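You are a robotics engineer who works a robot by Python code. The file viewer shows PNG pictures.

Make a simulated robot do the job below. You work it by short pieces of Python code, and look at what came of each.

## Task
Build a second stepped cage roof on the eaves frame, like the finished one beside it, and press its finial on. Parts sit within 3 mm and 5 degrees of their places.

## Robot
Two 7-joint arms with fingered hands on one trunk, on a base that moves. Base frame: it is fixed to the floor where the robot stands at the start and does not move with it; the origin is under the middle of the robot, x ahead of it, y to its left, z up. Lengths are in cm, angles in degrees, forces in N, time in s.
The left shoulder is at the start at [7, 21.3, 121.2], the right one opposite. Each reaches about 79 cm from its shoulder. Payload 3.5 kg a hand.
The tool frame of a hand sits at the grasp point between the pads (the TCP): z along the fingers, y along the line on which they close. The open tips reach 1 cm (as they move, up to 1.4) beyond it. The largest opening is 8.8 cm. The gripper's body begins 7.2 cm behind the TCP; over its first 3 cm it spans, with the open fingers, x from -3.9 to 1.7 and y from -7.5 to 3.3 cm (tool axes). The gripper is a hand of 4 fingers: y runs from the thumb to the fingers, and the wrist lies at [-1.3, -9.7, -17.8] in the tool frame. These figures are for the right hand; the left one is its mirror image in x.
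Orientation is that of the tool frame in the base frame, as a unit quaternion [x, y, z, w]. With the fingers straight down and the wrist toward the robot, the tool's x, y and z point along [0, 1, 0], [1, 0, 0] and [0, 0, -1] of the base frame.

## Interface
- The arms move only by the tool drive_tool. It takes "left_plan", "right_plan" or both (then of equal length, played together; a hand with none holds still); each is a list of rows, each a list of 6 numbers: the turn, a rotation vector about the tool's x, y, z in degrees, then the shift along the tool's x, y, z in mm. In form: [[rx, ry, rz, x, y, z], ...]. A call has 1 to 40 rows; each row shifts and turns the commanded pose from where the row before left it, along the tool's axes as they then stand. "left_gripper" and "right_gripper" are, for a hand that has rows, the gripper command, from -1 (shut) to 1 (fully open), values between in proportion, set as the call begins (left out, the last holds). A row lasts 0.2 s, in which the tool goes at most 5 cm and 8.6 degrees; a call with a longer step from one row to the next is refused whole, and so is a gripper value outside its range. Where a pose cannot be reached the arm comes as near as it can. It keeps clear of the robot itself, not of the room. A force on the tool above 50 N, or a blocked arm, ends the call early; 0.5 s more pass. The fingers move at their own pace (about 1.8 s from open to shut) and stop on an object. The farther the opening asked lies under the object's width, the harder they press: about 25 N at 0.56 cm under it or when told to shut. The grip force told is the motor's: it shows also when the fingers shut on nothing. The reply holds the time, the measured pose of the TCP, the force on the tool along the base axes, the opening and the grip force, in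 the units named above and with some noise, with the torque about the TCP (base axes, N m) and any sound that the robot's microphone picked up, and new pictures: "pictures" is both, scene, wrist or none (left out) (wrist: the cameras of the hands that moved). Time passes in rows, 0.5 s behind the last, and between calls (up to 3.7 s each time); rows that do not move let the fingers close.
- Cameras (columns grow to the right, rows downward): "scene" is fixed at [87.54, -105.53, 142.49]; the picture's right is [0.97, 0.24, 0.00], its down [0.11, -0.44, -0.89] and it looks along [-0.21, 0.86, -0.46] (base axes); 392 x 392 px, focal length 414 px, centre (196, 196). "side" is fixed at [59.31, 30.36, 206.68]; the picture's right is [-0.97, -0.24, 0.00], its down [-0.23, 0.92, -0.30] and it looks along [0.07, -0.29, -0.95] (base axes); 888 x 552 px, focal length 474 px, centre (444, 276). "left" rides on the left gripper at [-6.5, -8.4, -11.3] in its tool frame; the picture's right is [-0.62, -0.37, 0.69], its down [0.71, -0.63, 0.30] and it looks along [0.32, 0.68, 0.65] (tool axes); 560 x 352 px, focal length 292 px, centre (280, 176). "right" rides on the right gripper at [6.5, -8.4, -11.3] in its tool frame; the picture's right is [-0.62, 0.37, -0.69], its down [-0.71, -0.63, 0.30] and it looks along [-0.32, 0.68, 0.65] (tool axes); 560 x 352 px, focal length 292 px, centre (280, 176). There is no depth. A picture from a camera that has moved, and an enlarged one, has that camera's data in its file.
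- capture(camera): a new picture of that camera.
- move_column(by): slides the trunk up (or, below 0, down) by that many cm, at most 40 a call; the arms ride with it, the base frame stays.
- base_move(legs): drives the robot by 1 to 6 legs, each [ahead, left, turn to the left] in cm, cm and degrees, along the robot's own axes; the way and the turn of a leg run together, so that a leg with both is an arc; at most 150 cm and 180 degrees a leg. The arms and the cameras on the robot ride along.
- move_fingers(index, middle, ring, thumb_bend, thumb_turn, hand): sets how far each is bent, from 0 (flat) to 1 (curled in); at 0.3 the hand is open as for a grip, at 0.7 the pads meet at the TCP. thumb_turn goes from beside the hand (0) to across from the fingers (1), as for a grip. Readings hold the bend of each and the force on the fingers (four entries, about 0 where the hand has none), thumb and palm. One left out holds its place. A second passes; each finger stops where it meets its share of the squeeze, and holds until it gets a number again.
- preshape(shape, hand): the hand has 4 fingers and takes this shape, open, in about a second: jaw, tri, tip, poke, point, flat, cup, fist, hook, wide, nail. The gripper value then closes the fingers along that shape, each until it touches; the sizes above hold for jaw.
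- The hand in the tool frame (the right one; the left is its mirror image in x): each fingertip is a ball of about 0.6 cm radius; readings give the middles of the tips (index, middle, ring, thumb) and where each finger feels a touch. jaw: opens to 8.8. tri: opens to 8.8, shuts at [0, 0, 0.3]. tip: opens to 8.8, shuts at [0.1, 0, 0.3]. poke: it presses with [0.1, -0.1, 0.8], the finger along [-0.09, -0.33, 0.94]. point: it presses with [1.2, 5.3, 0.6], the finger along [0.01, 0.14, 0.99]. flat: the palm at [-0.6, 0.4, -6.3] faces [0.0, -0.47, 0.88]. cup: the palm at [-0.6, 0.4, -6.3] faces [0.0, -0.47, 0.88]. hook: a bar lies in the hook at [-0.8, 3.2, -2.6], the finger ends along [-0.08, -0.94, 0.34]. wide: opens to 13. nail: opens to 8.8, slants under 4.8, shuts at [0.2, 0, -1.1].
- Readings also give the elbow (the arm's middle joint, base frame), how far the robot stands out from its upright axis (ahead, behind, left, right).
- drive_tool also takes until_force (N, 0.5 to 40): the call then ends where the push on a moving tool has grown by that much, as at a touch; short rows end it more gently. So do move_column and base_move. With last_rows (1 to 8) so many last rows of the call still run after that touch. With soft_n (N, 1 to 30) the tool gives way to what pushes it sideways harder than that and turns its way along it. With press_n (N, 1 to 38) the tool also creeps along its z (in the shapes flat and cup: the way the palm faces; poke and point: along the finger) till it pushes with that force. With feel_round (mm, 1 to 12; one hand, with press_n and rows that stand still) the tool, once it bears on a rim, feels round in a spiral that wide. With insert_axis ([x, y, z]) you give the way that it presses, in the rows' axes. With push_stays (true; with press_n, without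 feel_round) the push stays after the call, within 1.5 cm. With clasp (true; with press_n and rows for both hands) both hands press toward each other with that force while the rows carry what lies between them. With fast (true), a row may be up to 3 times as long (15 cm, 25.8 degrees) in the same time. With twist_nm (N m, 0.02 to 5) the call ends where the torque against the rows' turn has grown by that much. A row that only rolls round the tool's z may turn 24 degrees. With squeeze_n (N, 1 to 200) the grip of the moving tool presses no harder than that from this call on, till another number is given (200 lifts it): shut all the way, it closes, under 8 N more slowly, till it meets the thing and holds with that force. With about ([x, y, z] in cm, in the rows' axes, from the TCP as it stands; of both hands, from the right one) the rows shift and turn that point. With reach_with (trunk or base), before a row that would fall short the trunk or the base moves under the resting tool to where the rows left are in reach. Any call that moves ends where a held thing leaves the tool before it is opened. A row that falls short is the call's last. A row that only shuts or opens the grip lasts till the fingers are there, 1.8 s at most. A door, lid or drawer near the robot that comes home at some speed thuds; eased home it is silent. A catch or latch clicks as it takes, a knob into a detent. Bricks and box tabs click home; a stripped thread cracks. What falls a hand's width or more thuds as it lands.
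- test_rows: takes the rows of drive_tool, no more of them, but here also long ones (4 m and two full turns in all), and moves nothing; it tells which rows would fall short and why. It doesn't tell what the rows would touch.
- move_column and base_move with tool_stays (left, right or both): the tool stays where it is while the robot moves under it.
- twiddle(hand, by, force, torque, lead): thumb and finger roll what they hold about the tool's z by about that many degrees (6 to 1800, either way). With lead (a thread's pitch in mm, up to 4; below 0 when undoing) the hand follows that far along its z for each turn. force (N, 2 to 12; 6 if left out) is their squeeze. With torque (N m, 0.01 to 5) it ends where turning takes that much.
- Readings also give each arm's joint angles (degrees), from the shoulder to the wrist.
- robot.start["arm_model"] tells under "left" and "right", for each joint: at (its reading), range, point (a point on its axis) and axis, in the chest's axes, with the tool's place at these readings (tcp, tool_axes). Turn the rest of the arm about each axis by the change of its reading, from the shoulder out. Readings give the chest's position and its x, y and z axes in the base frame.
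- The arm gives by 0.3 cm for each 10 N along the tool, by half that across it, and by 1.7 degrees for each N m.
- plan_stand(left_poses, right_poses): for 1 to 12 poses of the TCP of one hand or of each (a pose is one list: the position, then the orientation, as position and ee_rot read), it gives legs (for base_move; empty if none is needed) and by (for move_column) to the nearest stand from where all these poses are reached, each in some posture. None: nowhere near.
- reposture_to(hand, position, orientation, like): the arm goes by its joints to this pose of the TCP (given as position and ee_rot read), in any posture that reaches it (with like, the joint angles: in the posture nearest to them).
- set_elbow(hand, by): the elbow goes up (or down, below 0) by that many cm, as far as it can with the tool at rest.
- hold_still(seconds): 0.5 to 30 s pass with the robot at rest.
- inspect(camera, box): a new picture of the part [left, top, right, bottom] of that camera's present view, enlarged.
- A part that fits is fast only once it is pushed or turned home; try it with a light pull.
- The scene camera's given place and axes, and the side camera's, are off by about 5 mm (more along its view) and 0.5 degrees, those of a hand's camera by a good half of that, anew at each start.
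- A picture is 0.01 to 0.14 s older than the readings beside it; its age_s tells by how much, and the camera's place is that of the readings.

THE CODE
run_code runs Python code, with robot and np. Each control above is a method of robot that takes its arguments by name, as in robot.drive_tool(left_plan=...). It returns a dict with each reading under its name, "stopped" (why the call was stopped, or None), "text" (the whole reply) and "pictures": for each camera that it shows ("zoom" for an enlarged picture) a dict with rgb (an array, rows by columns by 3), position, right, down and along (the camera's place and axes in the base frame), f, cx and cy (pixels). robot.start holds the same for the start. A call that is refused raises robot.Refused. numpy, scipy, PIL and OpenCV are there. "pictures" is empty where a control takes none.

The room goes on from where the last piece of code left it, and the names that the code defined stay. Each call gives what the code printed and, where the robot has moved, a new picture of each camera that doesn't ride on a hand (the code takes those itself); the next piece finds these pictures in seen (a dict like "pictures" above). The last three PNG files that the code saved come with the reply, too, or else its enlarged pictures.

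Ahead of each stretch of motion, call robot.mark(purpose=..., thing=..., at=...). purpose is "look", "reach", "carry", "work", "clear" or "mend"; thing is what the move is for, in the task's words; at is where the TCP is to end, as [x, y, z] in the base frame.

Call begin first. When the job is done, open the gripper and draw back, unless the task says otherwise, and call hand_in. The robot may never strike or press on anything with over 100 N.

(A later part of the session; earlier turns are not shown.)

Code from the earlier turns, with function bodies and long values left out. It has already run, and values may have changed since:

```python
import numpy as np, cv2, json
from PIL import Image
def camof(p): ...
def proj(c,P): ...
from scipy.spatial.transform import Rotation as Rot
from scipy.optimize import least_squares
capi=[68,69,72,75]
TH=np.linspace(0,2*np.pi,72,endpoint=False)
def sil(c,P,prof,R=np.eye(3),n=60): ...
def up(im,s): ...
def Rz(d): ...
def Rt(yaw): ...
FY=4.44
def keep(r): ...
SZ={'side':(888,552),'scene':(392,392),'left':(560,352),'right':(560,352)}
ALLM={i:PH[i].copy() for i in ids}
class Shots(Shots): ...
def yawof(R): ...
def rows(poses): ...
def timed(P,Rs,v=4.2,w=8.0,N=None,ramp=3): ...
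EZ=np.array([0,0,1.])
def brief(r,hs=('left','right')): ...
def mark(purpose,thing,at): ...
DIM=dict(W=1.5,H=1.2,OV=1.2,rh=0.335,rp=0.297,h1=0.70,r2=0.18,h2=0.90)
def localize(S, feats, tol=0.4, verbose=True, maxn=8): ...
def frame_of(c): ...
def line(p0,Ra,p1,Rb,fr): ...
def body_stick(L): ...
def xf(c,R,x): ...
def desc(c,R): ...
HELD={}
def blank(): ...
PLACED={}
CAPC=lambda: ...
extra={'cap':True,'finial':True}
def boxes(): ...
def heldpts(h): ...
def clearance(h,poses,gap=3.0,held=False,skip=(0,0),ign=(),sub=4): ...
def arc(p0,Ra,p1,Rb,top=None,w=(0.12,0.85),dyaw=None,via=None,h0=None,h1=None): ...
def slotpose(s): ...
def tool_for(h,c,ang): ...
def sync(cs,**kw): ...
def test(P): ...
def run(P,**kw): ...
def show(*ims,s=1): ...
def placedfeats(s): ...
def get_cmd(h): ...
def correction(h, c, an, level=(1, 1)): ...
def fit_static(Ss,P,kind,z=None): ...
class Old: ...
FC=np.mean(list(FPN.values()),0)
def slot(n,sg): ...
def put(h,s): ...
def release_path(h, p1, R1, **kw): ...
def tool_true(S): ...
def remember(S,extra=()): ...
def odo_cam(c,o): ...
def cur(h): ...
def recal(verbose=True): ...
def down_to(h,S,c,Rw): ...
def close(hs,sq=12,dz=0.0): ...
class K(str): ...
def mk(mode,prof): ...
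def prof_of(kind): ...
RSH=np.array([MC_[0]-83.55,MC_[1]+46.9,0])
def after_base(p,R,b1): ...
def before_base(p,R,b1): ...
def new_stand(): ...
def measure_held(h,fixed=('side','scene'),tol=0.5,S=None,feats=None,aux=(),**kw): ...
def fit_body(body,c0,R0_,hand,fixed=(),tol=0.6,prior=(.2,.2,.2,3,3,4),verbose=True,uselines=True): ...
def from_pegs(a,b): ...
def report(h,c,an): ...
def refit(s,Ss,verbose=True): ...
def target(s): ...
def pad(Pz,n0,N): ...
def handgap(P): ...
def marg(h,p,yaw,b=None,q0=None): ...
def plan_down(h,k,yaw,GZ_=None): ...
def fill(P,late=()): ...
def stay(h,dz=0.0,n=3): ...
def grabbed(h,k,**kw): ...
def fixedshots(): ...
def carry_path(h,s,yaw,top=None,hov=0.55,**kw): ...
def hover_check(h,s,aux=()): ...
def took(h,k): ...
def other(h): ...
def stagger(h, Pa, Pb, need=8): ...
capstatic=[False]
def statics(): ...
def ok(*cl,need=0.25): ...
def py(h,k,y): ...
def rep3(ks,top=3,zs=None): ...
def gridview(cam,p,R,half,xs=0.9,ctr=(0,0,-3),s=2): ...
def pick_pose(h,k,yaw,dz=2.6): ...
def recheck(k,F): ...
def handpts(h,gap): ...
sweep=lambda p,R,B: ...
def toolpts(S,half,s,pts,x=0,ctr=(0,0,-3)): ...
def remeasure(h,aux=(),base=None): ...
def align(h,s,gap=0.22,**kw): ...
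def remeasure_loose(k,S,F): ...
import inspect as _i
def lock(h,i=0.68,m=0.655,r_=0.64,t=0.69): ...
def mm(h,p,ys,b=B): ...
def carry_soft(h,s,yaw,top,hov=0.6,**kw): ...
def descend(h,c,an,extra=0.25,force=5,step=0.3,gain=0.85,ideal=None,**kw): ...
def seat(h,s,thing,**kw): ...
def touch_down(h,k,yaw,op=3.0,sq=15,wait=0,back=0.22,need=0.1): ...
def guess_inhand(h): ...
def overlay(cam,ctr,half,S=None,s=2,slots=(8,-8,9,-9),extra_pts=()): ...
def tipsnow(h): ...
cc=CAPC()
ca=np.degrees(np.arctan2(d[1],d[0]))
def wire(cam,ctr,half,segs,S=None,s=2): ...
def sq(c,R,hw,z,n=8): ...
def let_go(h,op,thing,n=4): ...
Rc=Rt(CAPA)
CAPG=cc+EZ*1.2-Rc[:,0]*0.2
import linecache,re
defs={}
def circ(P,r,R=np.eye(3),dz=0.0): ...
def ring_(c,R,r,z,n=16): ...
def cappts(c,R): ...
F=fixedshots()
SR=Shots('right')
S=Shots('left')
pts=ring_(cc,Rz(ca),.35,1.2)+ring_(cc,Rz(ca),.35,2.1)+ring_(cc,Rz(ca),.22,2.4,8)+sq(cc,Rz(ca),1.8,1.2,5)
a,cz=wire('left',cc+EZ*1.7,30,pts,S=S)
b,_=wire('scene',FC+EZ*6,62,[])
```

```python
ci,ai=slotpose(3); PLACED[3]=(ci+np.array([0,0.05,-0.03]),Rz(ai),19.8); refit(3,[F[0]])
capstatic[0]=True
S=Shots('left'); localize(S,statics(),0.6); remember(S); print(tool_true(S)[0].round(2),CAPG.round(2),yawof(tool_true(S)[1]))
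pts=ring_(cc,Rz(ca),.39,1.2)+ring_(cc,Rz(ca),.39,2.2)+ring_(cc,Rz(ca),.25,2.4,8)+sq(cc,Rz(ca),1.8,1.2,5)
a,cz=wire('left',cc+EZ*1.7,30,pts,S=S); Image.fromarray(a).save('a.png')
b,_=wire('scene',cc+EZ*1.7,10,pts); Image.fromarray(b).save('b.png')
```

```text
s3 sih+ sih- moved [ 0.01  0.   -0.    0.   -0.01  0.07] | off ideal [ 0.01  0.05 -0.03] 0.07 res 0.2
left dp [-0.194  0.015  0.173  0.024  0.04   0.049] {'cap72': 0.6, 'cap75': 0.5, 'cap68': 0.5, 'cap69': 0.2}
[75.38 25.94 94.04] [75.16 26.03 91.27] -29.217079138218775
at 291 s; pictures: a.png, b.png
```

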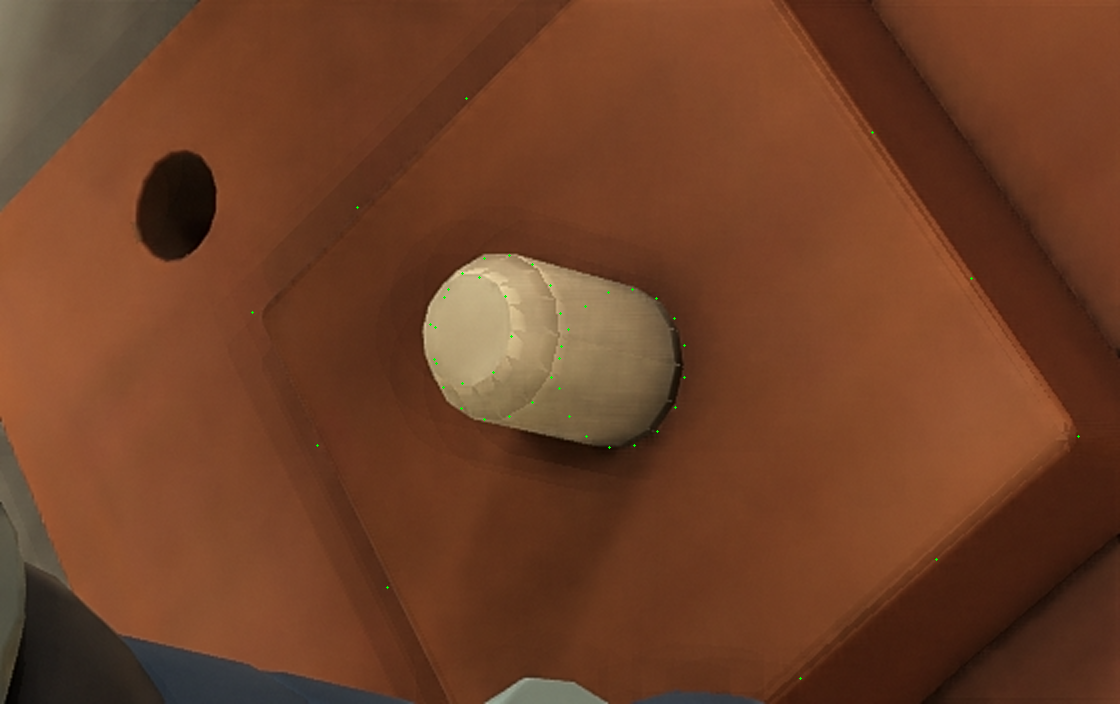

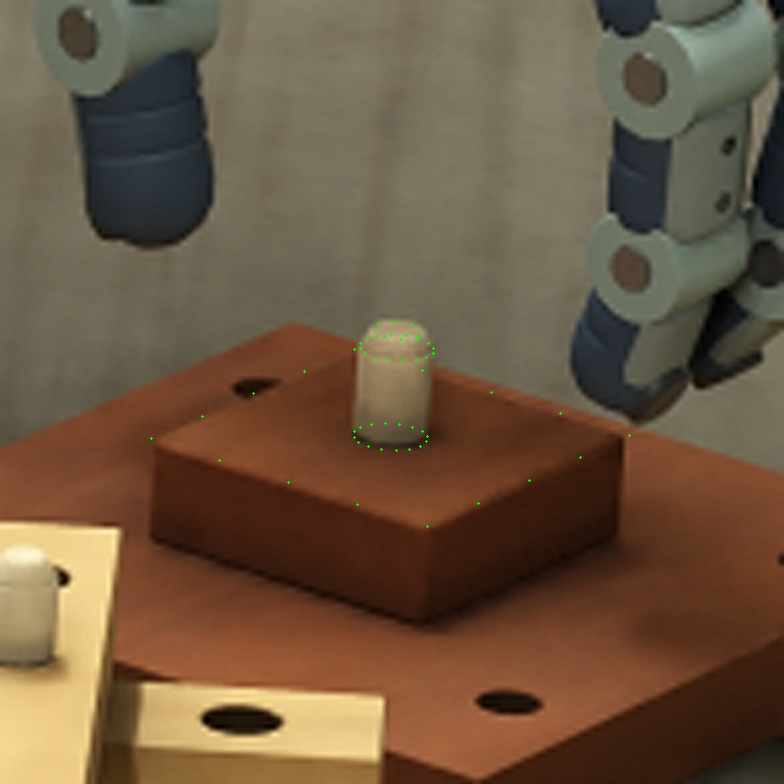

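```python
p,R=tool_true(S); tp=CAPG-EZ*0.3; n=int(np.ceil((p[2]-tp[2])/0.42))
Pz=line(p,R,tp,Rc,[(min(1,(i+1)/2),(i+1)/n) for i in range(n)]); Pz.append((tp+EZ*0.28,Rc))
if ok(clearance('left',Pz,5.2,ign=('cap',))) and test({'left':Pz}):
    r=run({'left':Pz},until_force=2.5,last_rows=1)
    if 91.2<cur('left')[0][2]<91.9:
        r=keep(robot.move_fingers(hand='left',index=0.60,middle=0.58,thumb_bend=0.61)); brief(r,['left']); print(r['left_bend'],r['left_fingertips'],r['left_touch'])
show(robot.capture(camera='left')['pictures']['left']['rgb'],s=2)
```

```text
[('capboss', (0.68, 9)), ('mat', (0.8, 8)), ('cappeg', (2.16, 1))]
9 rows: ['every row is in reach']
t 294.0 stopped: None
left [74.95 26.13 91.88] yaw -29.72 tilt [-0.07  0.35] F [1.0, 0.0, -0.4] T [-0.02, -0.01, -0.03] gap 5.29 0.2 ff [0.0, 0.1, 0.0, 0.0, 0.1, 0.0] q [130, 54, 12, 105, 7, -6, -78]
["left joints allow a turn about the tool's z of: [190.0, -270.0]", 'a touch in row 8; it went on from row 9']
t 295.6 stopped: None
left [74.93 26.15 91.92] yaw -29.72 tilt [-0.02  0.26] F [0.6, 0.4, 2.0] T [0.02, -0.07, 0.01] gap 2.95 7.2 ff [3.9, 4.0, 0.0, 0.0, 7.0, 0.0] q [130, 54, 12, 105, 7, -6, -78]
[0.53, 0.53, 0.46, 0.59, 1.0] [[-0.46, 2.41, 0.32], [0.9, 2.4, 0.52], [2.39, 3.29, -0.01], [-0.21, -1.99, 0.24]] [[-0.65, 1.99, 0.37], [0.93, 1.99, 0.5], None, [-0.16, -1.6, 0.38]]
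at 296 s; pictures: scene, side, v.png
```

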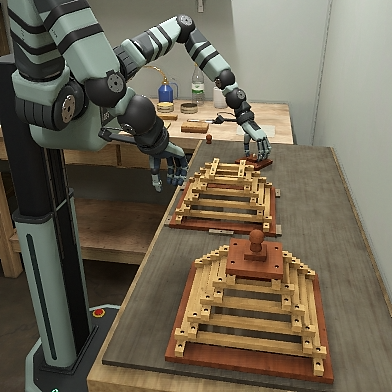

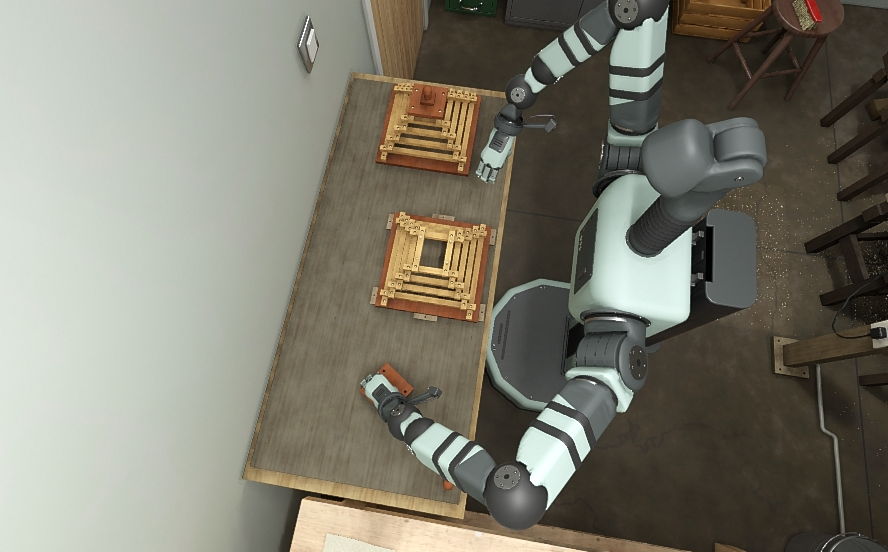

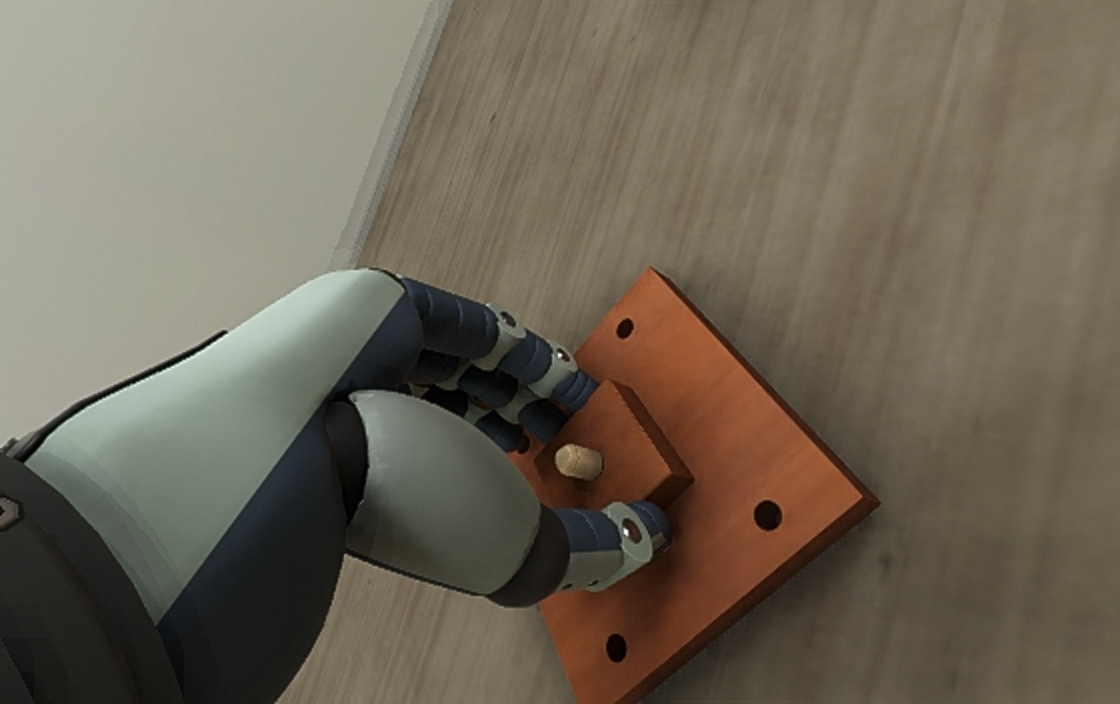

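```python
capstatic[0]=False; extra['cap']=False
CPEG=mk('peg',[(0.39,0),(0.39,1.0),(0.24,1.2)])
CAPH=[np.array([sx*3.6,sy*2.7,0]) for sx in(1,-1) for sy in(1,-1)]
def body_cap(): return dict(f=[('h%s%s'%('+-'[int(p[0]<0)],'+-'[int(p[1]<0)]),'hole',p) for p in CAPH]+[('peg',CPEG,np.array([0,0,1.2]))],ln=[])
p,R=cur('left'); RC=Rz(ca)
HELD['left']=dict(k='cap',body=body_cap(),p=R.T@(cc-p),R=R.T@RC,pts=np.array([[x,y,-1.2,0] for x in np.linspace(-4.6,4.6,16) for y in np.linspace(-4.6,4.6,16)]))
c,R=measure_held('left',tol=0.6,uselines=False)
def cap_target():
    pg=[];q=[]
    for s in(9,-9):
        c9,R9,L9=PLACED[s]
        for t in(1,-1):
            P_=c9+R9[:,0]*t*(L9/2-1.8); l=(P_-FC)@Rz(FY); pg.append(P_); q.append([np.sign(l[0])*3.6,np.sign(l[1])*2.7,0])
    pg=np.array(pg); q=np.array(q); m=pg.mean(0); d=pg-m; an=np.degrees(np.arctan2((q[:,0]*d[:,1]-q[:,1]*d[:,0]).sum(),(q[:,:2]*d[:,:2]).sum()))
    return m+EZ*1.2,an,pg,(d-q@Rz(an).T)[:,:2]
ct,an,pg,res=cap_target(); print(ct,an,res.round(2).tolist())
HELD['left']['yaw']=5; tp,tR=tool_for('left',ct+EZ*(0.92+0.8),an); p,R=get_cmd('left')
PL=[(p,R),(p+EZ*0.2,R),(p+EZ*0.6,R)]+timed(*arc(p+EZ*1.3,R,tp,tR,top=112,w=(0.1,0.85)),v=3.5)
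good=ok(clearance('left',PL,3.6,held=True,skip=(1.5,0))) and test({'left':PL}); print(good,handgap({'left':PL,'right':[cur('right')]*len(PL)}),tp,yawof(tR)); blank()
```

```text
fit leh+- leh-+ leh-- lepeg sih+- sih-- sch++ sch+- scpeg | lines 0 static 0 med 0.78 sd [0.005 0.004 0.016 0.137 0.23  0.059] dp [-0.04  0.05  0.1   0.01 -0.14  0.  ]
  left cap c [75.271 26.187 90.082] yaw -28.62 pitch -0.17 roll -0.02 | in hand [0.04 0.15 1.79] [-0.2 -0.4 88.9]
[ 71.91204682  -7.01437271 102.02989774] 5.096444352689514 [[-0.01, 0.0], [-0.01, 0.0], [0.02, -0.0], [0.01, -0.0]]
[('s9peg', (0.8, 19)), ('s-9peg', (0.8, 19)), ('mat', (1.32, 4)), ('s9', (1.72, 19))]
19 rows: ['every row is in reach']
True 10.4 [ 71.75890577  -7.07792808 105.54243715] 3.9748116626178733
at 296 s; pictures: scene, side, v.png
```

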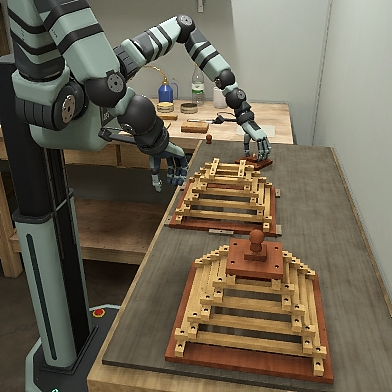

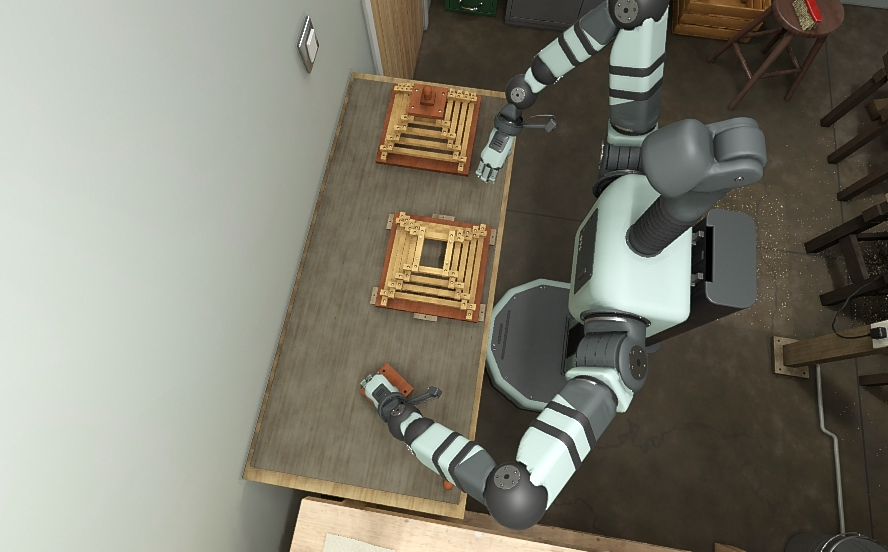

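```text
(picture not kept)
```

```python
mark('carry','cap',tp); h0=HELD['left']['p'].copy()
r=run({'left':PL[:4]}); print(r['left_fingertips'],r['left_touch']); measure_held('left',tol=0.6,uselines=False)
H=HELD['left']; tilt=np.degrees(np.arccos(H['world'][1][2,2]))
if r['stopped'] is None and abs(H['p'][2]-h0[2])<0.15 and tilt<4 and r['left_grasp_force']>4.5:
    tp,tR=tool_for('left',ct+EZ*(0.92+0.8),an); p,R=get_cmd('left'); PL=timed(*arc(p,R,tp,tR,top=112,w=(0.1,0.85)),v=3.5)
    if ok(clearance('left',PL,3.6,held=True)) and test({'left':PL}):
        r=run({'left':PL}); print(r['left_fingertips'],r['left_touch'])
        SR=Shots('right'); localize(SR,statics(),0.5,verbose=False); measure_held('left',tol=0.6,uselines=False,aux=[SR])
H=HELD['left']; a,_=wire('scene',H['world'][0]-EZ,28,cappts(*H['world'])); show(a[:704],up(robot.capture(camera='left')['pictures']['left']['rgb'],2)[:,400:])
```

```text
t 296.6 stopped: None
left [74.93 26.1  92.93] yaw -29.82 tilt [-0.17  0.3 ] F [-0.3, 0.2, -0.6] T [-0.01, 0.02, -0.01] gap 2.98 7.6 ff [3.3, 3.5, 0.1, 0.0, 6.9, 0.0] q [133, 54, 11, 106, 8, -6, -78]
["left joints allow a turn about the tool's z of: [190.0, -270.0]"]
[[-0.51, 2.36, 0.53], [0.9, 2.4, 0.52], [2.39, 3.29, -0.01], [-0.21, -1.99, 0.24]] [[-0.62, 1.99, 0.45], [0.94, 2.02, 0.48], None, [-0.25, -1.58, 0.21]]
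  fit leh++ leh+- leh-+ leh-- lepeg sih+- sih-- sch++ sch+- sch-- scpeg | lines 0 static 0 med 0.66 sd [0.004 0.004 0.005 0.118 0.071 0.06 ] dp [-0.05  0.09  0.16  0.23 -0.14  0.01]
  left cap c [75.176 26.193 91.131] yaw -28.75 pitch -1.19 roll -0.46 | in hand [0.03 0.15 1.84] [ 0.3 -1.4 89. ]
[('s9peg', (0.8, 16)), ('s-9peg', (0.8, 16)), ('mat', (1.03, 1)), ('s9', (1.72, 16))]
16 rows: ['every row is in reach']
t 300.6 stopped: None
left [ 71.73  -7.16 105.85] yaw 3.92 tilt [0.69 1.08] F [0.0, -0.3, -0.7] T [-0.01, -0.05, 0.01] gap 2.96 7.3 ff [3.4, 3.5, 0.1, 0.0, 6.9, 0.0] q [148, -9, 51, 118, 45, -1, 29]
["left joints allow a turn about the tool's z of: [200.0, -10.0]"]
[[-0.51, 2.36, 0.53], [0.9, 2.4, 0.52], [2.39, 3.29, -0.01], [-0.21, -1.99, 0.24]] [[-0.62, 1.96, 0.43], [0.89, 1.97, 0.51], None, [-0.19, -1.54, 0.29]]
  fit leh++ leh+- leh-+ leh-- lepeg sih++ sih-+ sch++ sch+- sch-+ sch-- scpeg rih+- rih-+ rih-- | lines 0 static 0 med 0.5 sd [0.003 0.003 0.003 0.054 0.04  0.044] dp [ 0.04 -0.02  0.14  0.06 -0.12  0.01]
  left cap c [ 72.054  -6.966 104.031] yaw 5.09 pitch -0.11 roll 0.29 | in hand [0.04 0.16 1.82] [ 0.2 -1.5 88.9]
at 301 s; pictures: scene, side, v.png
```

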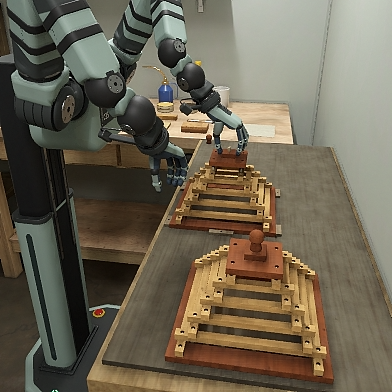

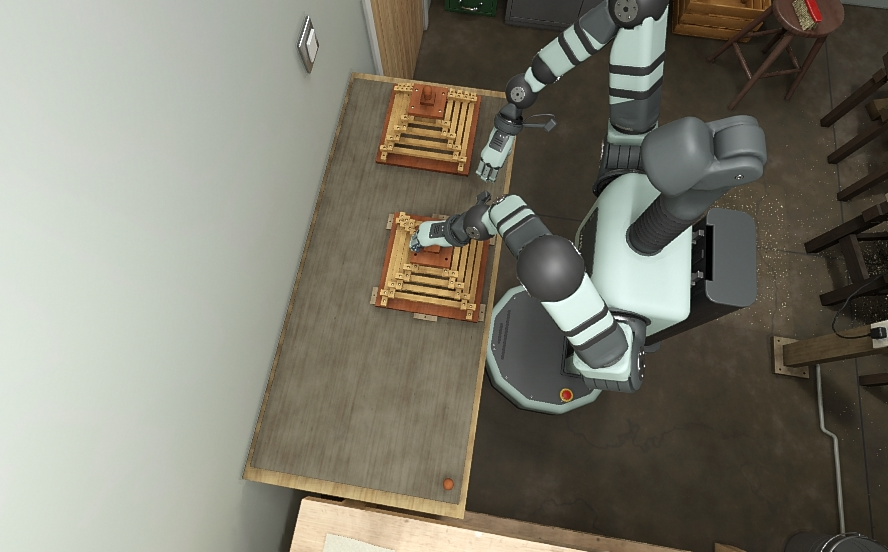

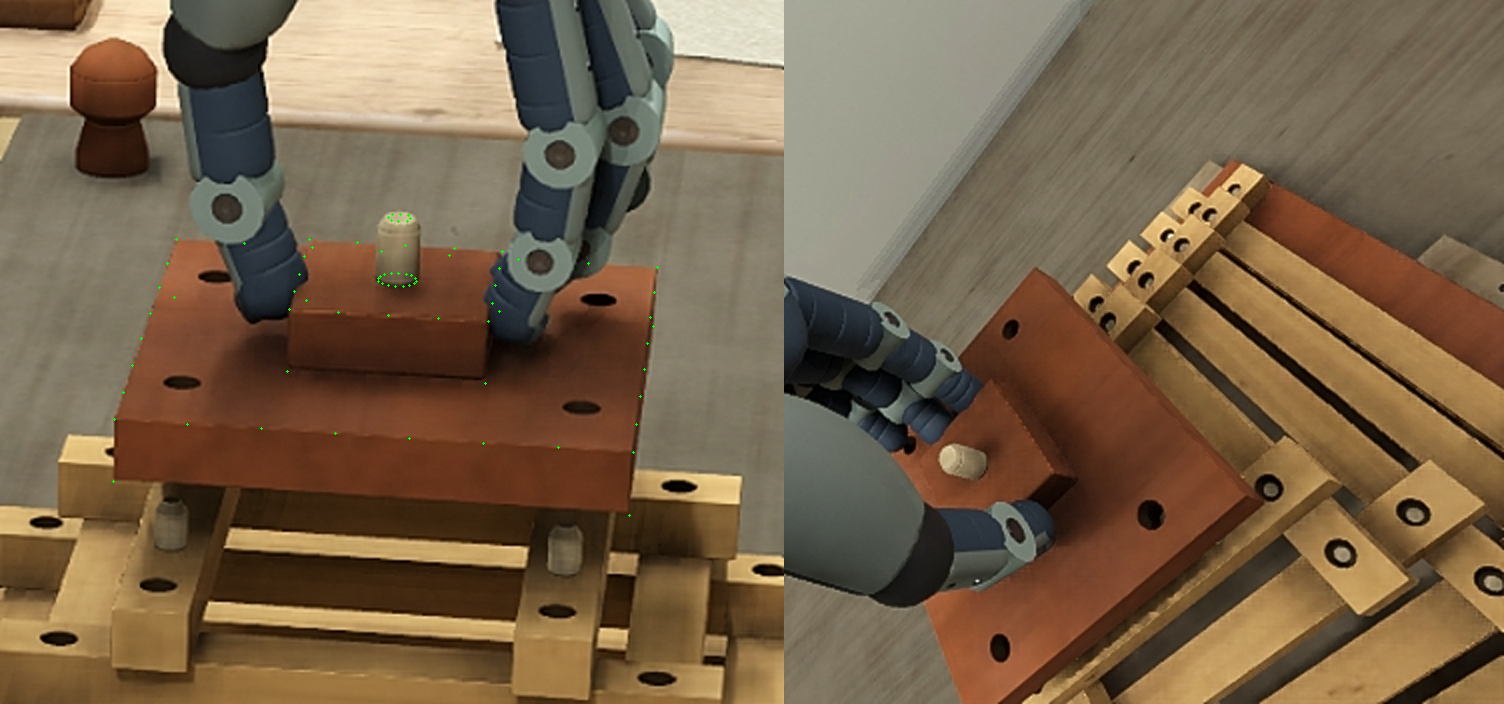

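```python
mark('work','cap',correction('left',ct,an)[2])
r=descend('left',ct,an,force=5,ideal=np.array([FC[0],FC[1]-0.03,0]))
SR=Shots('right'); localize(SR,statics(),0.5,verbose=False); c,R=measure_held('left',tol=0.6,uselines=False,aux=[SR]); print((c-ct).round(2),(c-FC).round(2))
H=HELD['left']; a,_=wire('scene',H['world'][0]-EZ,28,[]); show(a[:704],up(robot.capture(camera='left')['pictures']['left']['rgb'],2)[:,400:])
```

```text
t 302.8 stopped: None
left [ 71.71  -7.09 103.62] yaw 4.09 tilt [0.79 0.52] F [-0.7, -0.2, 3.6] T [-0.01, -0.02, 0.0] gap 2.36 4.7 ff [2.1, 2.6, 0.0, 0.1, 5.0, 0.0] q [145, -10, 50, 119, 44, 3, 31]
["left joints allow a turn about the tool's z of: [200.0, -10.0]"]
  fit leh+- leh-+ leh-- lepeg sih++ sih-+ sch++ sch+- sch-+ sch-- scpeg rih+- rih-+ rih-- ripeg | lines 0 static 2 med 0.67 sd [0.004 0.005 0.003 0.051 0.046 0.049] dp [ 0.05 -0.05  0.15  0.01  0.1   0.02]
  left cap c [ 72.005  -6.973 102.027] yaw 5.24 pitch -0.00 roll 0.02 | in hand [0.05 0.23 1.63] [ 0.3 -1.1 88.8]
[ 0.09  0.04 -0.  ] [ 0.07  0.1  11.95]
at 303 s; pictures: scene, side, v.png
```

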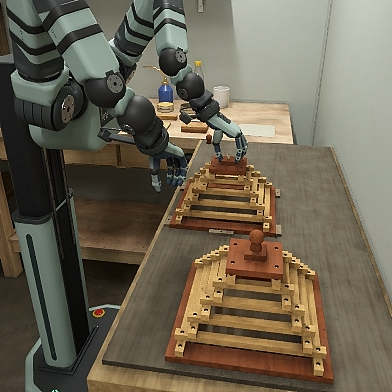

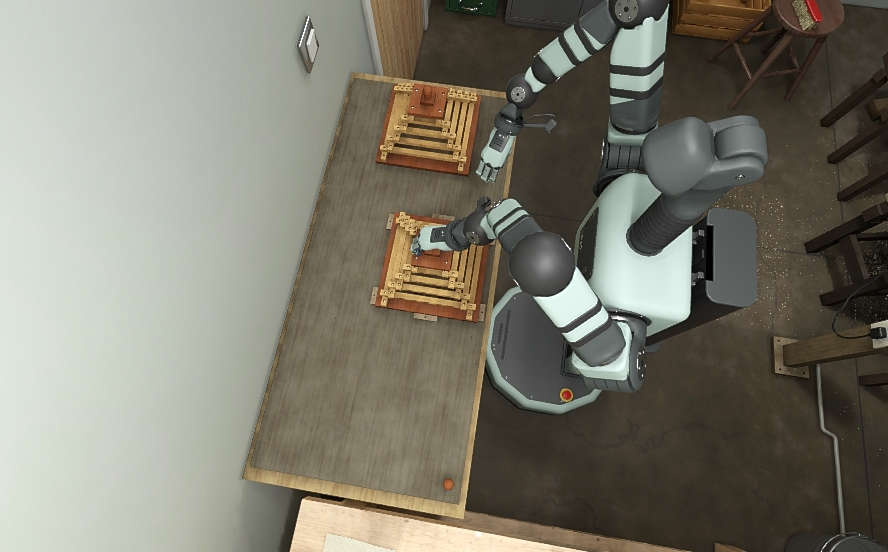

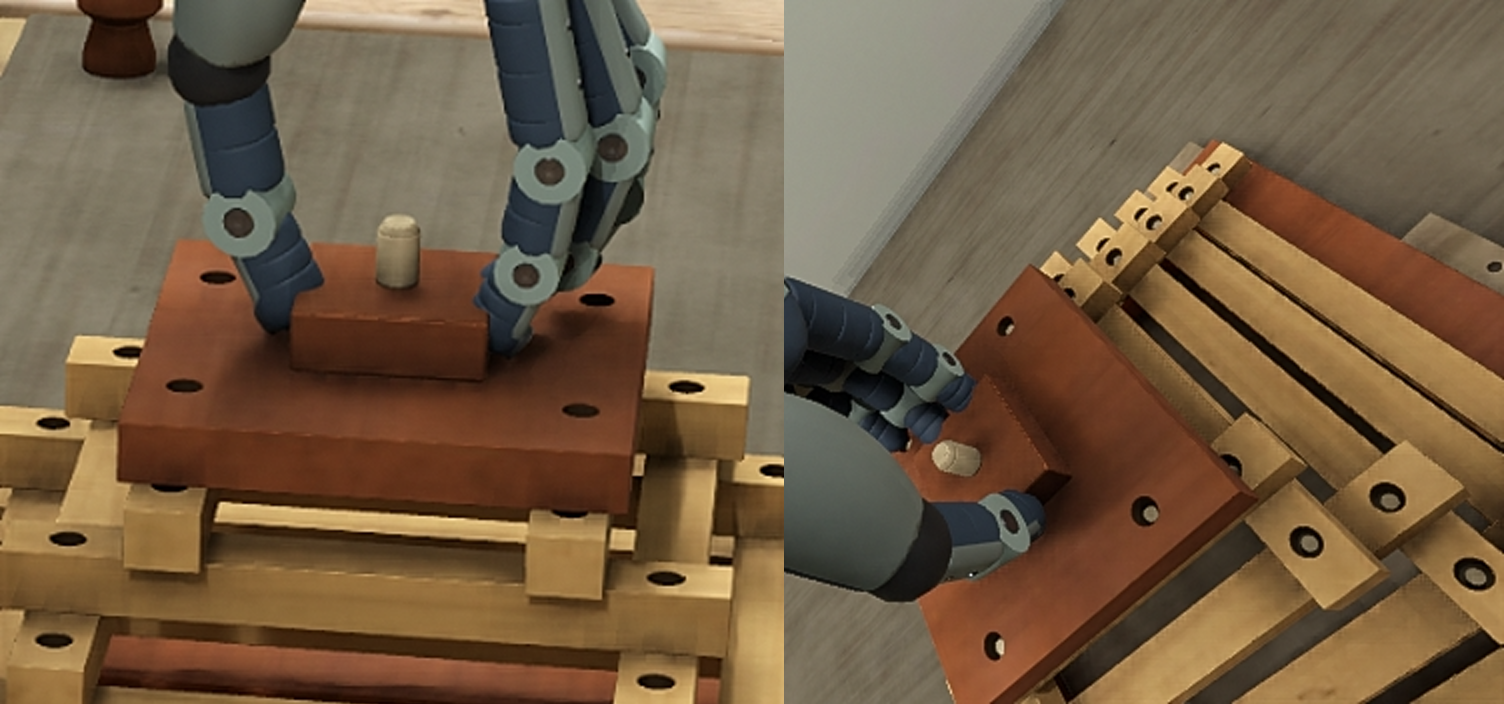

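```python
CAPP=(c.copy(),R.copy())
def finprof(y):
    rb,zb,rn,zn,rh,z1,z2,r3,z3,zt,r0,z0=y
    return [(rb,0),(rb,zb),(rn,zn)],[(r0,z0),(rh,z1),(rh,z2),(r3,z3),(0.02,zt)]
FP=np.array([1.0,0.4,0.75,1.5,1.17,2.15,3.15,0.7,3.85,4.2,0.7,1.7])
def finsil(c,P,R,y=None):
    out=[]; pr=finprof(FP if y is None else y); polys=[sil(c,P,p_,R,64) for p_ in pr]
    for i,(q,nn) in enumerate(polys):
        o=polys[1-i][0].astype(np.float32); k=np.linalg.norm(np.ptp(q,axis=0))/60
        keep_=np.array([cv2.pointPolygonTest(o,(float(a),float(b)),True)<-k for a,b in q]); out.append((q[keep_],nn[keep_]))
    return out
def fintile(S,P,R):
    ctr=P+R[:,2]*2.1; k=S.pxcm(ctr); u=proj(S.c,ctr); W,H_=SZ[S.cam]; half=max(k*2.9,H_/12); w=half*W/H_
    x0=min(max(u[0]-w,0),W-2*w); y0=min(max(u[1]-half,0),H_-2*half)
    z=robot.inspect(camera=S.cam,box=[float(x0),float(y0),float(x0+2*w),float(y0+2*half)])['pictures']['zoom']; return z['rgb'],camof(z)
from scipy.ndimage import map_coordinates,gaussian_filter
def finedges(img,q,nn,w):
    f=gaussian_filter(img.astype(float),(0.7,0.7,0)); t=np.arange(-w-2,w+2.01,0.25); X=q[:,None]+t[None,:,None]*nn[:,None]
    V=np.stack([map_coordinates(f[...,k],[X[...,1]-0.5,X[...,0]-0.5],order=1,mode='nearest') for k in range(3)],-1)
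    g=np.linalg.norm(V[:,4:]-V[:,:-4],axis=2); tt=t[2:-2]; red=(V[...,0]-V[...,1])/(V.sum(2)+15)
    ins=np.roll(red,8,1)[:,2:-2]; g=g*(ins>0.13)*(np.abs(tt)<=w); i=np.clip(g.argmax(1),2,g.shape[1]-3); j=np.arange(len(q))
    wv=np.stack([g[j,i+d] for d in(-2,-1,0,1,2)],1); wv=np.maximum(wv-0.8*wv.max(1,keepdims=True),1e-9)
    return tt[i]+0.25*(wv@np.array([-2,-1,0,1,2.]))/wv.sum(1),g[j,i]
def finfit(objs,freeprof=False,ws=(0.3,0.15,0.08,0.06),pr=(1,1,1,10,10)):
    # objs: list of (P,R,[Shots]); returns poses
    global FP
    T=[[(S,)+fintile(S,P,R) for S in Ss] for P,R,Ss in objs]; n=len(objs); x=np.concatenate([np.zeros(5*n),FP]); FP0=FP.copy()
    ps=lambda x,i:(objs[i][0]+x[5*i:5*i+3],Rot.from_rotvec(np.radians([x[5*i+3],x[5*i+4],0])).as_matrix()@objs[i][1])
    for wcm in ws:
        E=[]
        for i in range(n):
            P,R=ps(x,i)
            for S,img,c0 in T[i]:
                c=S.fix(c0); k=c['f']/((P-c['position'])@c['along'])
                for part,(q,nn) in enumerate(finsil(c,P,R,x[5*n:])):
                    if not len(q): continue
                    w=max(1.5,wcm*k); off,st=finedges(img,q,nn,w); o=(st>7)&(np.abs(off)<w-0.3)&(q[:,0]>4)&(q[:,1]>4)&(q[:,0]<img.shape[1]-4)&(q[:,1]<img.shape[0]-4)
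                    E.append((i,c,part,(q+off[:,None]*nn)[o],nn[o],k,S.cam))
        def rs(x):
            r=[]; prf=finprof(x[5*n:])
            for i,c,part,e,nn,k,cam in E:
                P,R=ps(x,i); u=np.vstack([proj(c,circ(P,rr,R,z)) for rr,z in prf[part]]); r.append(((nn@u.T).max(1)-(e*nn).sum(1))/k/(0.03 if cam=='right' else 0.02))
            return np.concatenate(r+[x[:5*n]/np.tile(pr,n),(x[5*n:]-FP0)/(0.1 if freeprof else 1e-4)])
        s=least_squares(rs,x,loss='cauchy',f_scale=1.0 if wcm<0.1 else 2.5,x_scale='jac'); x=s.x
    print('  fin',[(cam[:2],part,len(e)) for i,c,part,e,nn,k,cam in E],'med',np.median(np.abs(s.fun)).round(2),'sd',np.sqrt(np.diag(np.linalg.inv(s.jac.T@s.jac)))[:5].round(3)*2)
    if freeprof: FP=x[5*n:].copy()
    ims=[]
    for i in range(n):
        P,R=ps(x,i)
        for S,img,c0 in T[i]:
            c=S.fix(c0); v=up(img,2).copy()
            for q,nn in finsil(c,P,R):
                for a in q: cv2.circle(v,(int(a[0]*2),int(a[1]*2)),1,(0,255,0),-1)
            u=(proj(c,P+R[:,2]*2.1)*2).astype(int); k=int(2*3.0*c['f']/((P-c['position'])@c['along'])); v=np.pad(v,((k,k),(k,k),(0,0)))[u[1]:u[1]+2*k,u[0]+k//4:u[0]+2*k-k//4]; ims.append(cv2.resize(v,(375,500),interpolation=cv2.INTER_AREA if k>250 else cv2.INTER_LINEAR))
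    show(*ims); return [ps(x,i) for i in range(n)]
F=fixedshots(); M=np.array([83.55,-46.9,FC[2]])+RSH
o=finfit([(np.array([55.98,42.55,88.87]),np.eye(3),F),(M+EZ*13.2,np.eye(3),F)],freeprof=True,pr=(1,1,0.05,0.01,0.01)); print(o[0][0],o[1][0]-M,FP.round(2))
```

```text
fin [('si', 1, 49), ('sc', 0, 47), ('sc', 1, 34), ('si', 0, 34), ('si', 1, 35), ('sc', 0, 41), ('sc', 1, 36)] med 0.39 sd [0.006 0.012 0.016 0.02  0.02 ]
[55.96085102 42.68136179 88.87654147] [4.08712934e-04 2.21593233e-02 1.33312728e+01] [1.02 0.31 0.74 1.5  1.19 1.8  2.79 0.52 3.77 4.49 0.7  1.7 ]
at 303 s; pictures: v.png
```

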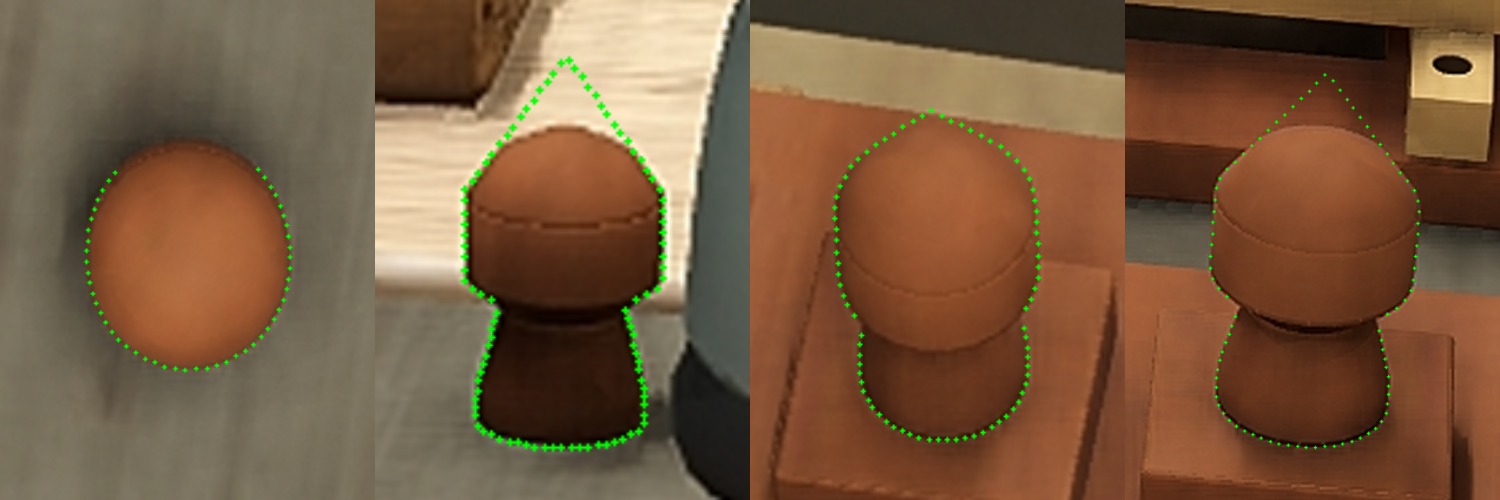

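```python
FP=np.array([1.02,0.31,0.76,1.4,1.19,1.8,2.79,0.7,3.42,3.72,0.7,1.35])
o=finfit([(o[0][0],np.eye(3),F),(o[1][0],np.eye(3),F)],freeprof=True,pr=(1,1,0.05,0.01,0.01),ws=(0.15,0.1,0.06,0.05)); print(o[0][0],o[1][0]-M,FP.round(2))
```

```text
fin [('si', 1, 49), ('sc', 0, 46), ('sc', 1, 50), ('si', 0, 35), ('si', 1, 37), ('sc', 0, 40), ('sc', 1, 49)] med 0.3 sd [0.006 0.012 0.014 0.02  0.02 ]
[55.96412867 42.67677629 88.88416043] [9.89824396e-04 3.20397061e-02 1.33287936e+01] [1.02 0.34 0.76 1.4  1.19 1.81 2.81 0.81 3.32 3.69 0.7  1.35]
at 303 s; pictures: v.png
```

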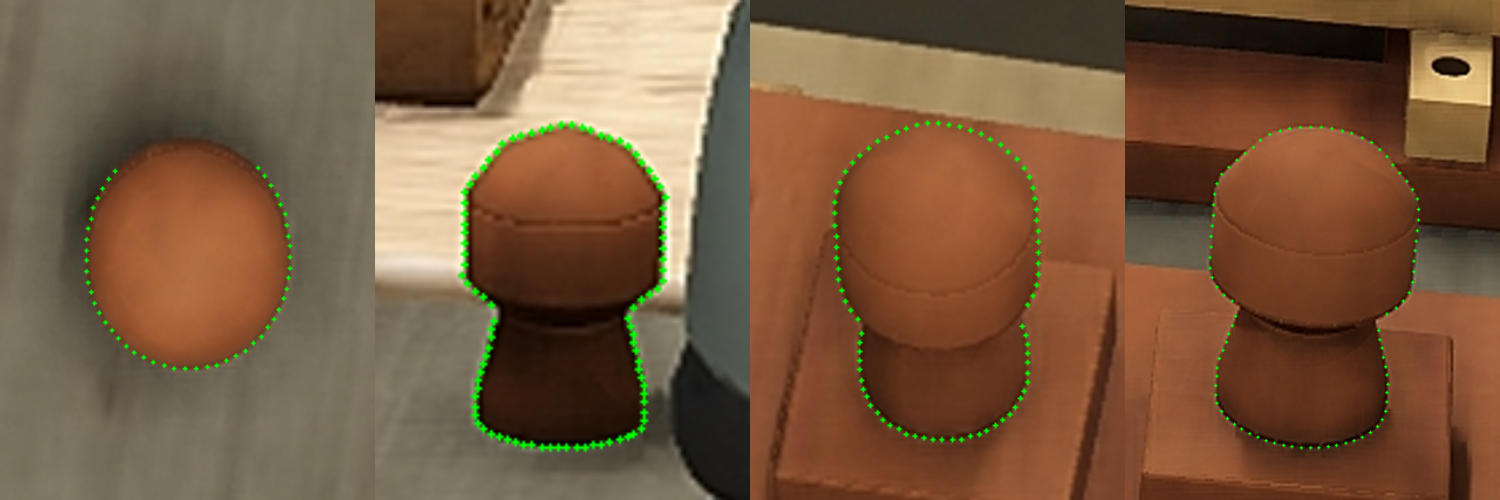

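```python
FINIAL=np.array([55.964,42.677,88.88]); HELD.pop('left')
def setcap(c,R):
    global CAPP
    CAPP=(c.copy(),R.copy())
    for i,q in zip(capi,([3.6,-2.7,0],[3.6,2.7,0],[-3.6,-2.7,0],[-3.6,2.7,0])): ALLM[i]=c+R@np.array(q)
setcap(*CAPP); extra['cap']=True
Rf=Rt(0); FG=FINIAL+EZ*3.2-Rf[:,0]*0.15; tp=FG+EZ*3.0; p,R=cur('left')
PL=timed(*arc(p,R,tp,Rf,top=110,w=(0.15,0.9)))
good=ok(clearance('left',PL,5.2,ign=('cap',)),clearance('left',PL[3:],3.4)) and test({'left':PL+[(FG,Rf)]})
if good:
    r=let_go('left',5.2,'cap')
    if r['left_finger_gap']>4.4 and not r.get('left_touch'):
        p,R=get_cmd('left'); PL=timed(*arc(p,R,tp,Rf,top=110,w=(0.15,0.9)))
        mark('reach','finial',FG); r=run({'left':PL}); print(r['left_fingertips'],r['left_bend'],r['left_elbow'] if 'left_elbow' in r else '')
        show(robot.capture(camera='left')['pictures']['left']['rgb'],s=2)
```

```text
[('capboss', (0.37, 1)), ('s9peg', (1.06, 1)), ('s-9', (1.65, 1)), ('cappeg', (1.67, 2))] [('finial', (1.19, 14)), ('cap', (4.33, 1)), ('capboss', (4.86, 1)), ('mat', (4.91, 14))]
18 rows: ['left hand would fall short: row 6, 7, 8, 9, 10, 11, 12, 13, 14, 15, 17 (row 6: joint 4 at its end (1 is at the shoulder); short by 0.6 cm and 0.0 degrees; another posture of the arm reaches the last pose; with reach_with the robot looks for a place from which the rows are in reach)']
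at 303 s; pictures: scene, side
```

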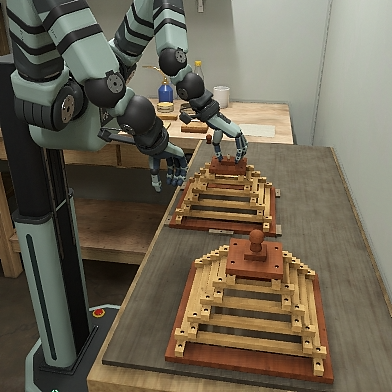

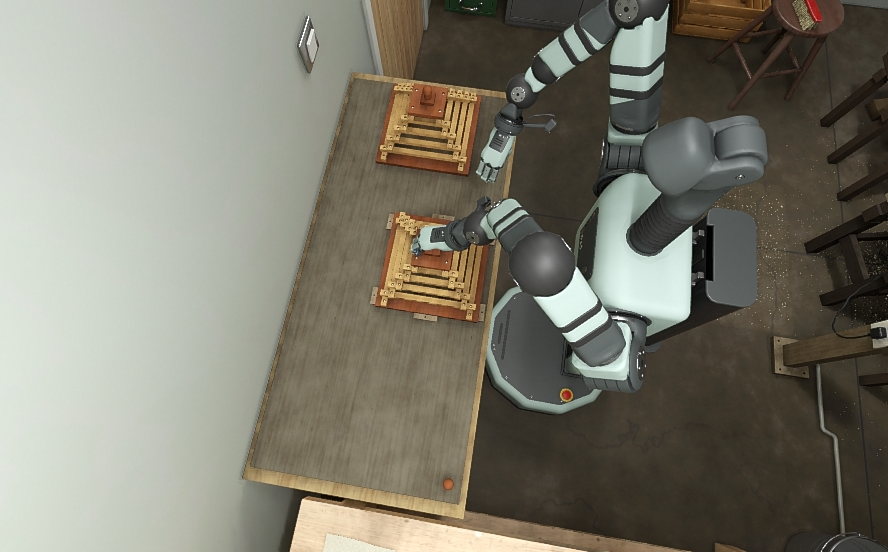

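```python
p,R=cur('left')
for yaw in(0,-15,-30,-45):
    for via in(None,[[74,30,104]],[[78,22,106],[70,44,101]]):
        Rf=Rt(yaw); FG=FINIAL+EZ*3.2-Rf[:,0]*0.15; tp=FG+EZ*3.0
        PL=timed(*arc(p,R,tp,Rf,top=109,h1=5,via=via,w=(0.1,0.6))); print(yaw,via,round(float(np.linalg.norm(np.diff([q[0] for q in PL],axis=0),axis=1).sum())),end=' ')
        rr=robot.test_rows(left_plan=rows(PL+[(FG,Rf)])); print(len(PL),[l[:150] for l in rr['text'].split('\n') if 'fingertips' not in l])
```

```text
0 None 55 17 ['left hand would fall short: row 6, 7, 8, 9, 10, 11, 12, 13, 14, 15 (row 6: joint 4 at its end (1 is at the shoulder); short by 1.8 cm and 0.0 degrees;']
0 [[74, 30, 104]] 57 18 ['every row is in reach']
0 [[78, 22, 106], [70, 44, 101]] 60 18 ['every row is in reach']
-15 None 55 17 ['left hand would fall short: row 6, 7, 8, 9, 10, 11, 12, 13, 14, 15 (row 6: joint 4 at its end (1 is at the shoulder); short by 1.6 cm and 1.0 degrees;']
-15 [[74, 30, 104]] 57 18 ['every row is in reach']
-15 [[78, 22, 106], [70, 44, 101]] 60 19 ['every row is in reach']
-30 None 55 18 ['left hand would fall short: row 7 (row 7: joint 4 at its end (1 is at the shoulder); short by 2.6 cm and 4.0 degrees; another posture of the arm reach']
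-30 [[74, 30, 104]] 57 18 ['every row is in reach']
-30 [[78, 22, 106], [70, 44, 101]] 60 19 ['every row is in reach']
-45 None 55 19 ['every row is in reach']
-45 [[74, 30, 104]] 57 19 ['every row is in reach']
-45 [[78, 22, 106], [70, 44, 101]] 60 19 ['every row is in reach']
at 303 s; pictures: scene, side
```

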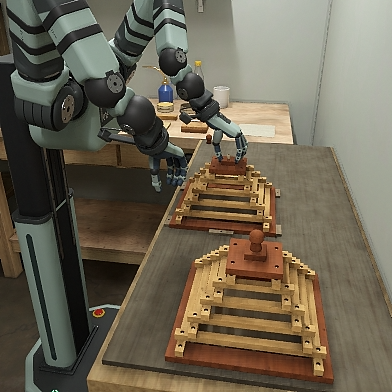

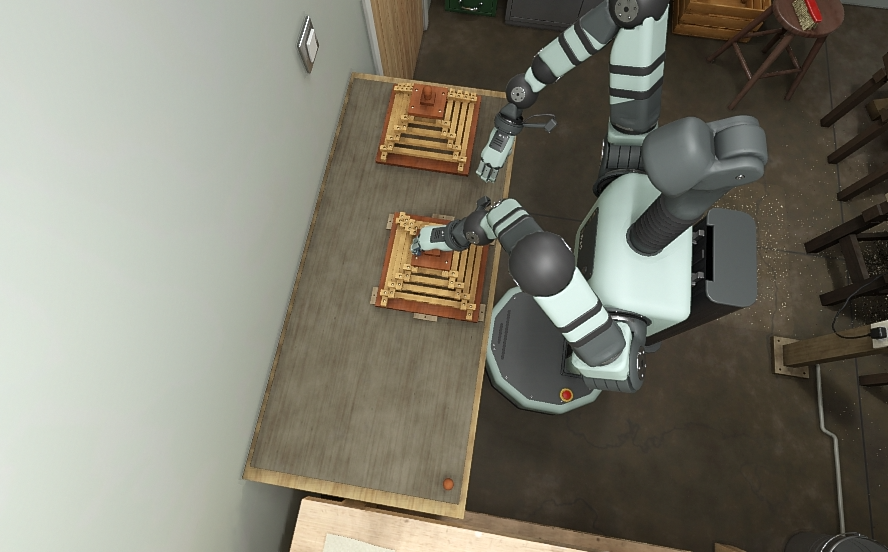

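```python
Rf=Rt(4); FG=FINIAL+EZ*3.2-Rf[:,0]*0.15; tp=FG+EZ*3.0; p,R=cur('left')
mkp=lambda p,R:timed(*arc(p,R,tp,Rf,top=110,h1=5,via=[[77,30,104]],w=(0.1,0.6)))
PL=mkp(p,R)
good=ok(clearance('left',PL,5.2,ign=('cap',))) and test({'left':PL+[(FG,Rf)]}); print(clearance('left',PL[3:],5.2))
if good:
    r=let_go('left',5.2,'cap')
    if r['left_finger_gap']>4.4 and not r.get('left_touch'):
        PL=mkp(*get_cmd('left'))
        if test({'left':PL}):
            mark('reach','finial',FG); r=run({'left':PL}); print(r['left_fingertips'],r['left_bend'])
            show(robot.capture(camera='left')['pictures']['left']['rgb'],s=2)
```

```text
[('capboss', (0.38, 1)), ('s9peg', (1.05, 1)), ('s-9', (1.64, 1)), ('finial', (1.83, 17))]
18 rows: ['every row is in reach']
[('finial', (1.83, 14)), ('cap', (3.59, 1)), ('s-9', (4.45, 1)), ('s9', (4.58, 1))]
t 304.1 stopped: None
left [ 71.68  -7.06 103.39] yaw 3.93 tilt [0.71 0.59] F [-0.5, -0.3, -1.1] T [0.01, -0.02, 0.01] gap 5.57 0.0 ff [0.1, 0.1, 0.1, 0.0, 0.1, 0.0] q [145, -10, 50, 119, 44, 4, 31]
["left joints allow a turn about the tool's z of: [200.0, -10.0]"]
[[-0.5, 3.19, 0.41], [0.9, 3.58, 0.33], [2.28, 4.45, 0.02], [-0.06, -3.45, 0.17]] None
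17 rows: ['every row is in reach']
t 309.0 stopped: None
left [56.04 42.49 95.12] yaw 3.93 tilt [-0.16 -0.01] F [0.2, 1.6, 0.2] T [-0.01, 0.03, -0.03] gap 5.49 0.1 ff [0.1, 0.0, 0.1, 0.0, 0.0, 0.1] q [124, 122, 69, 118, 69, 9, -96]
["left joints allow a turn about the tool's z of: [70.0, -50.0]"]
[[-0.5, 3.16, 0.31], [0.88, 3.26, 0.39], [2.34, 3.24, 0.0], [0.02, -3.29, 0.32]] [0.46, 0.46, 0.46, 0.44, 1.0]
at 309 s; pictures: scene, side, v.png
```

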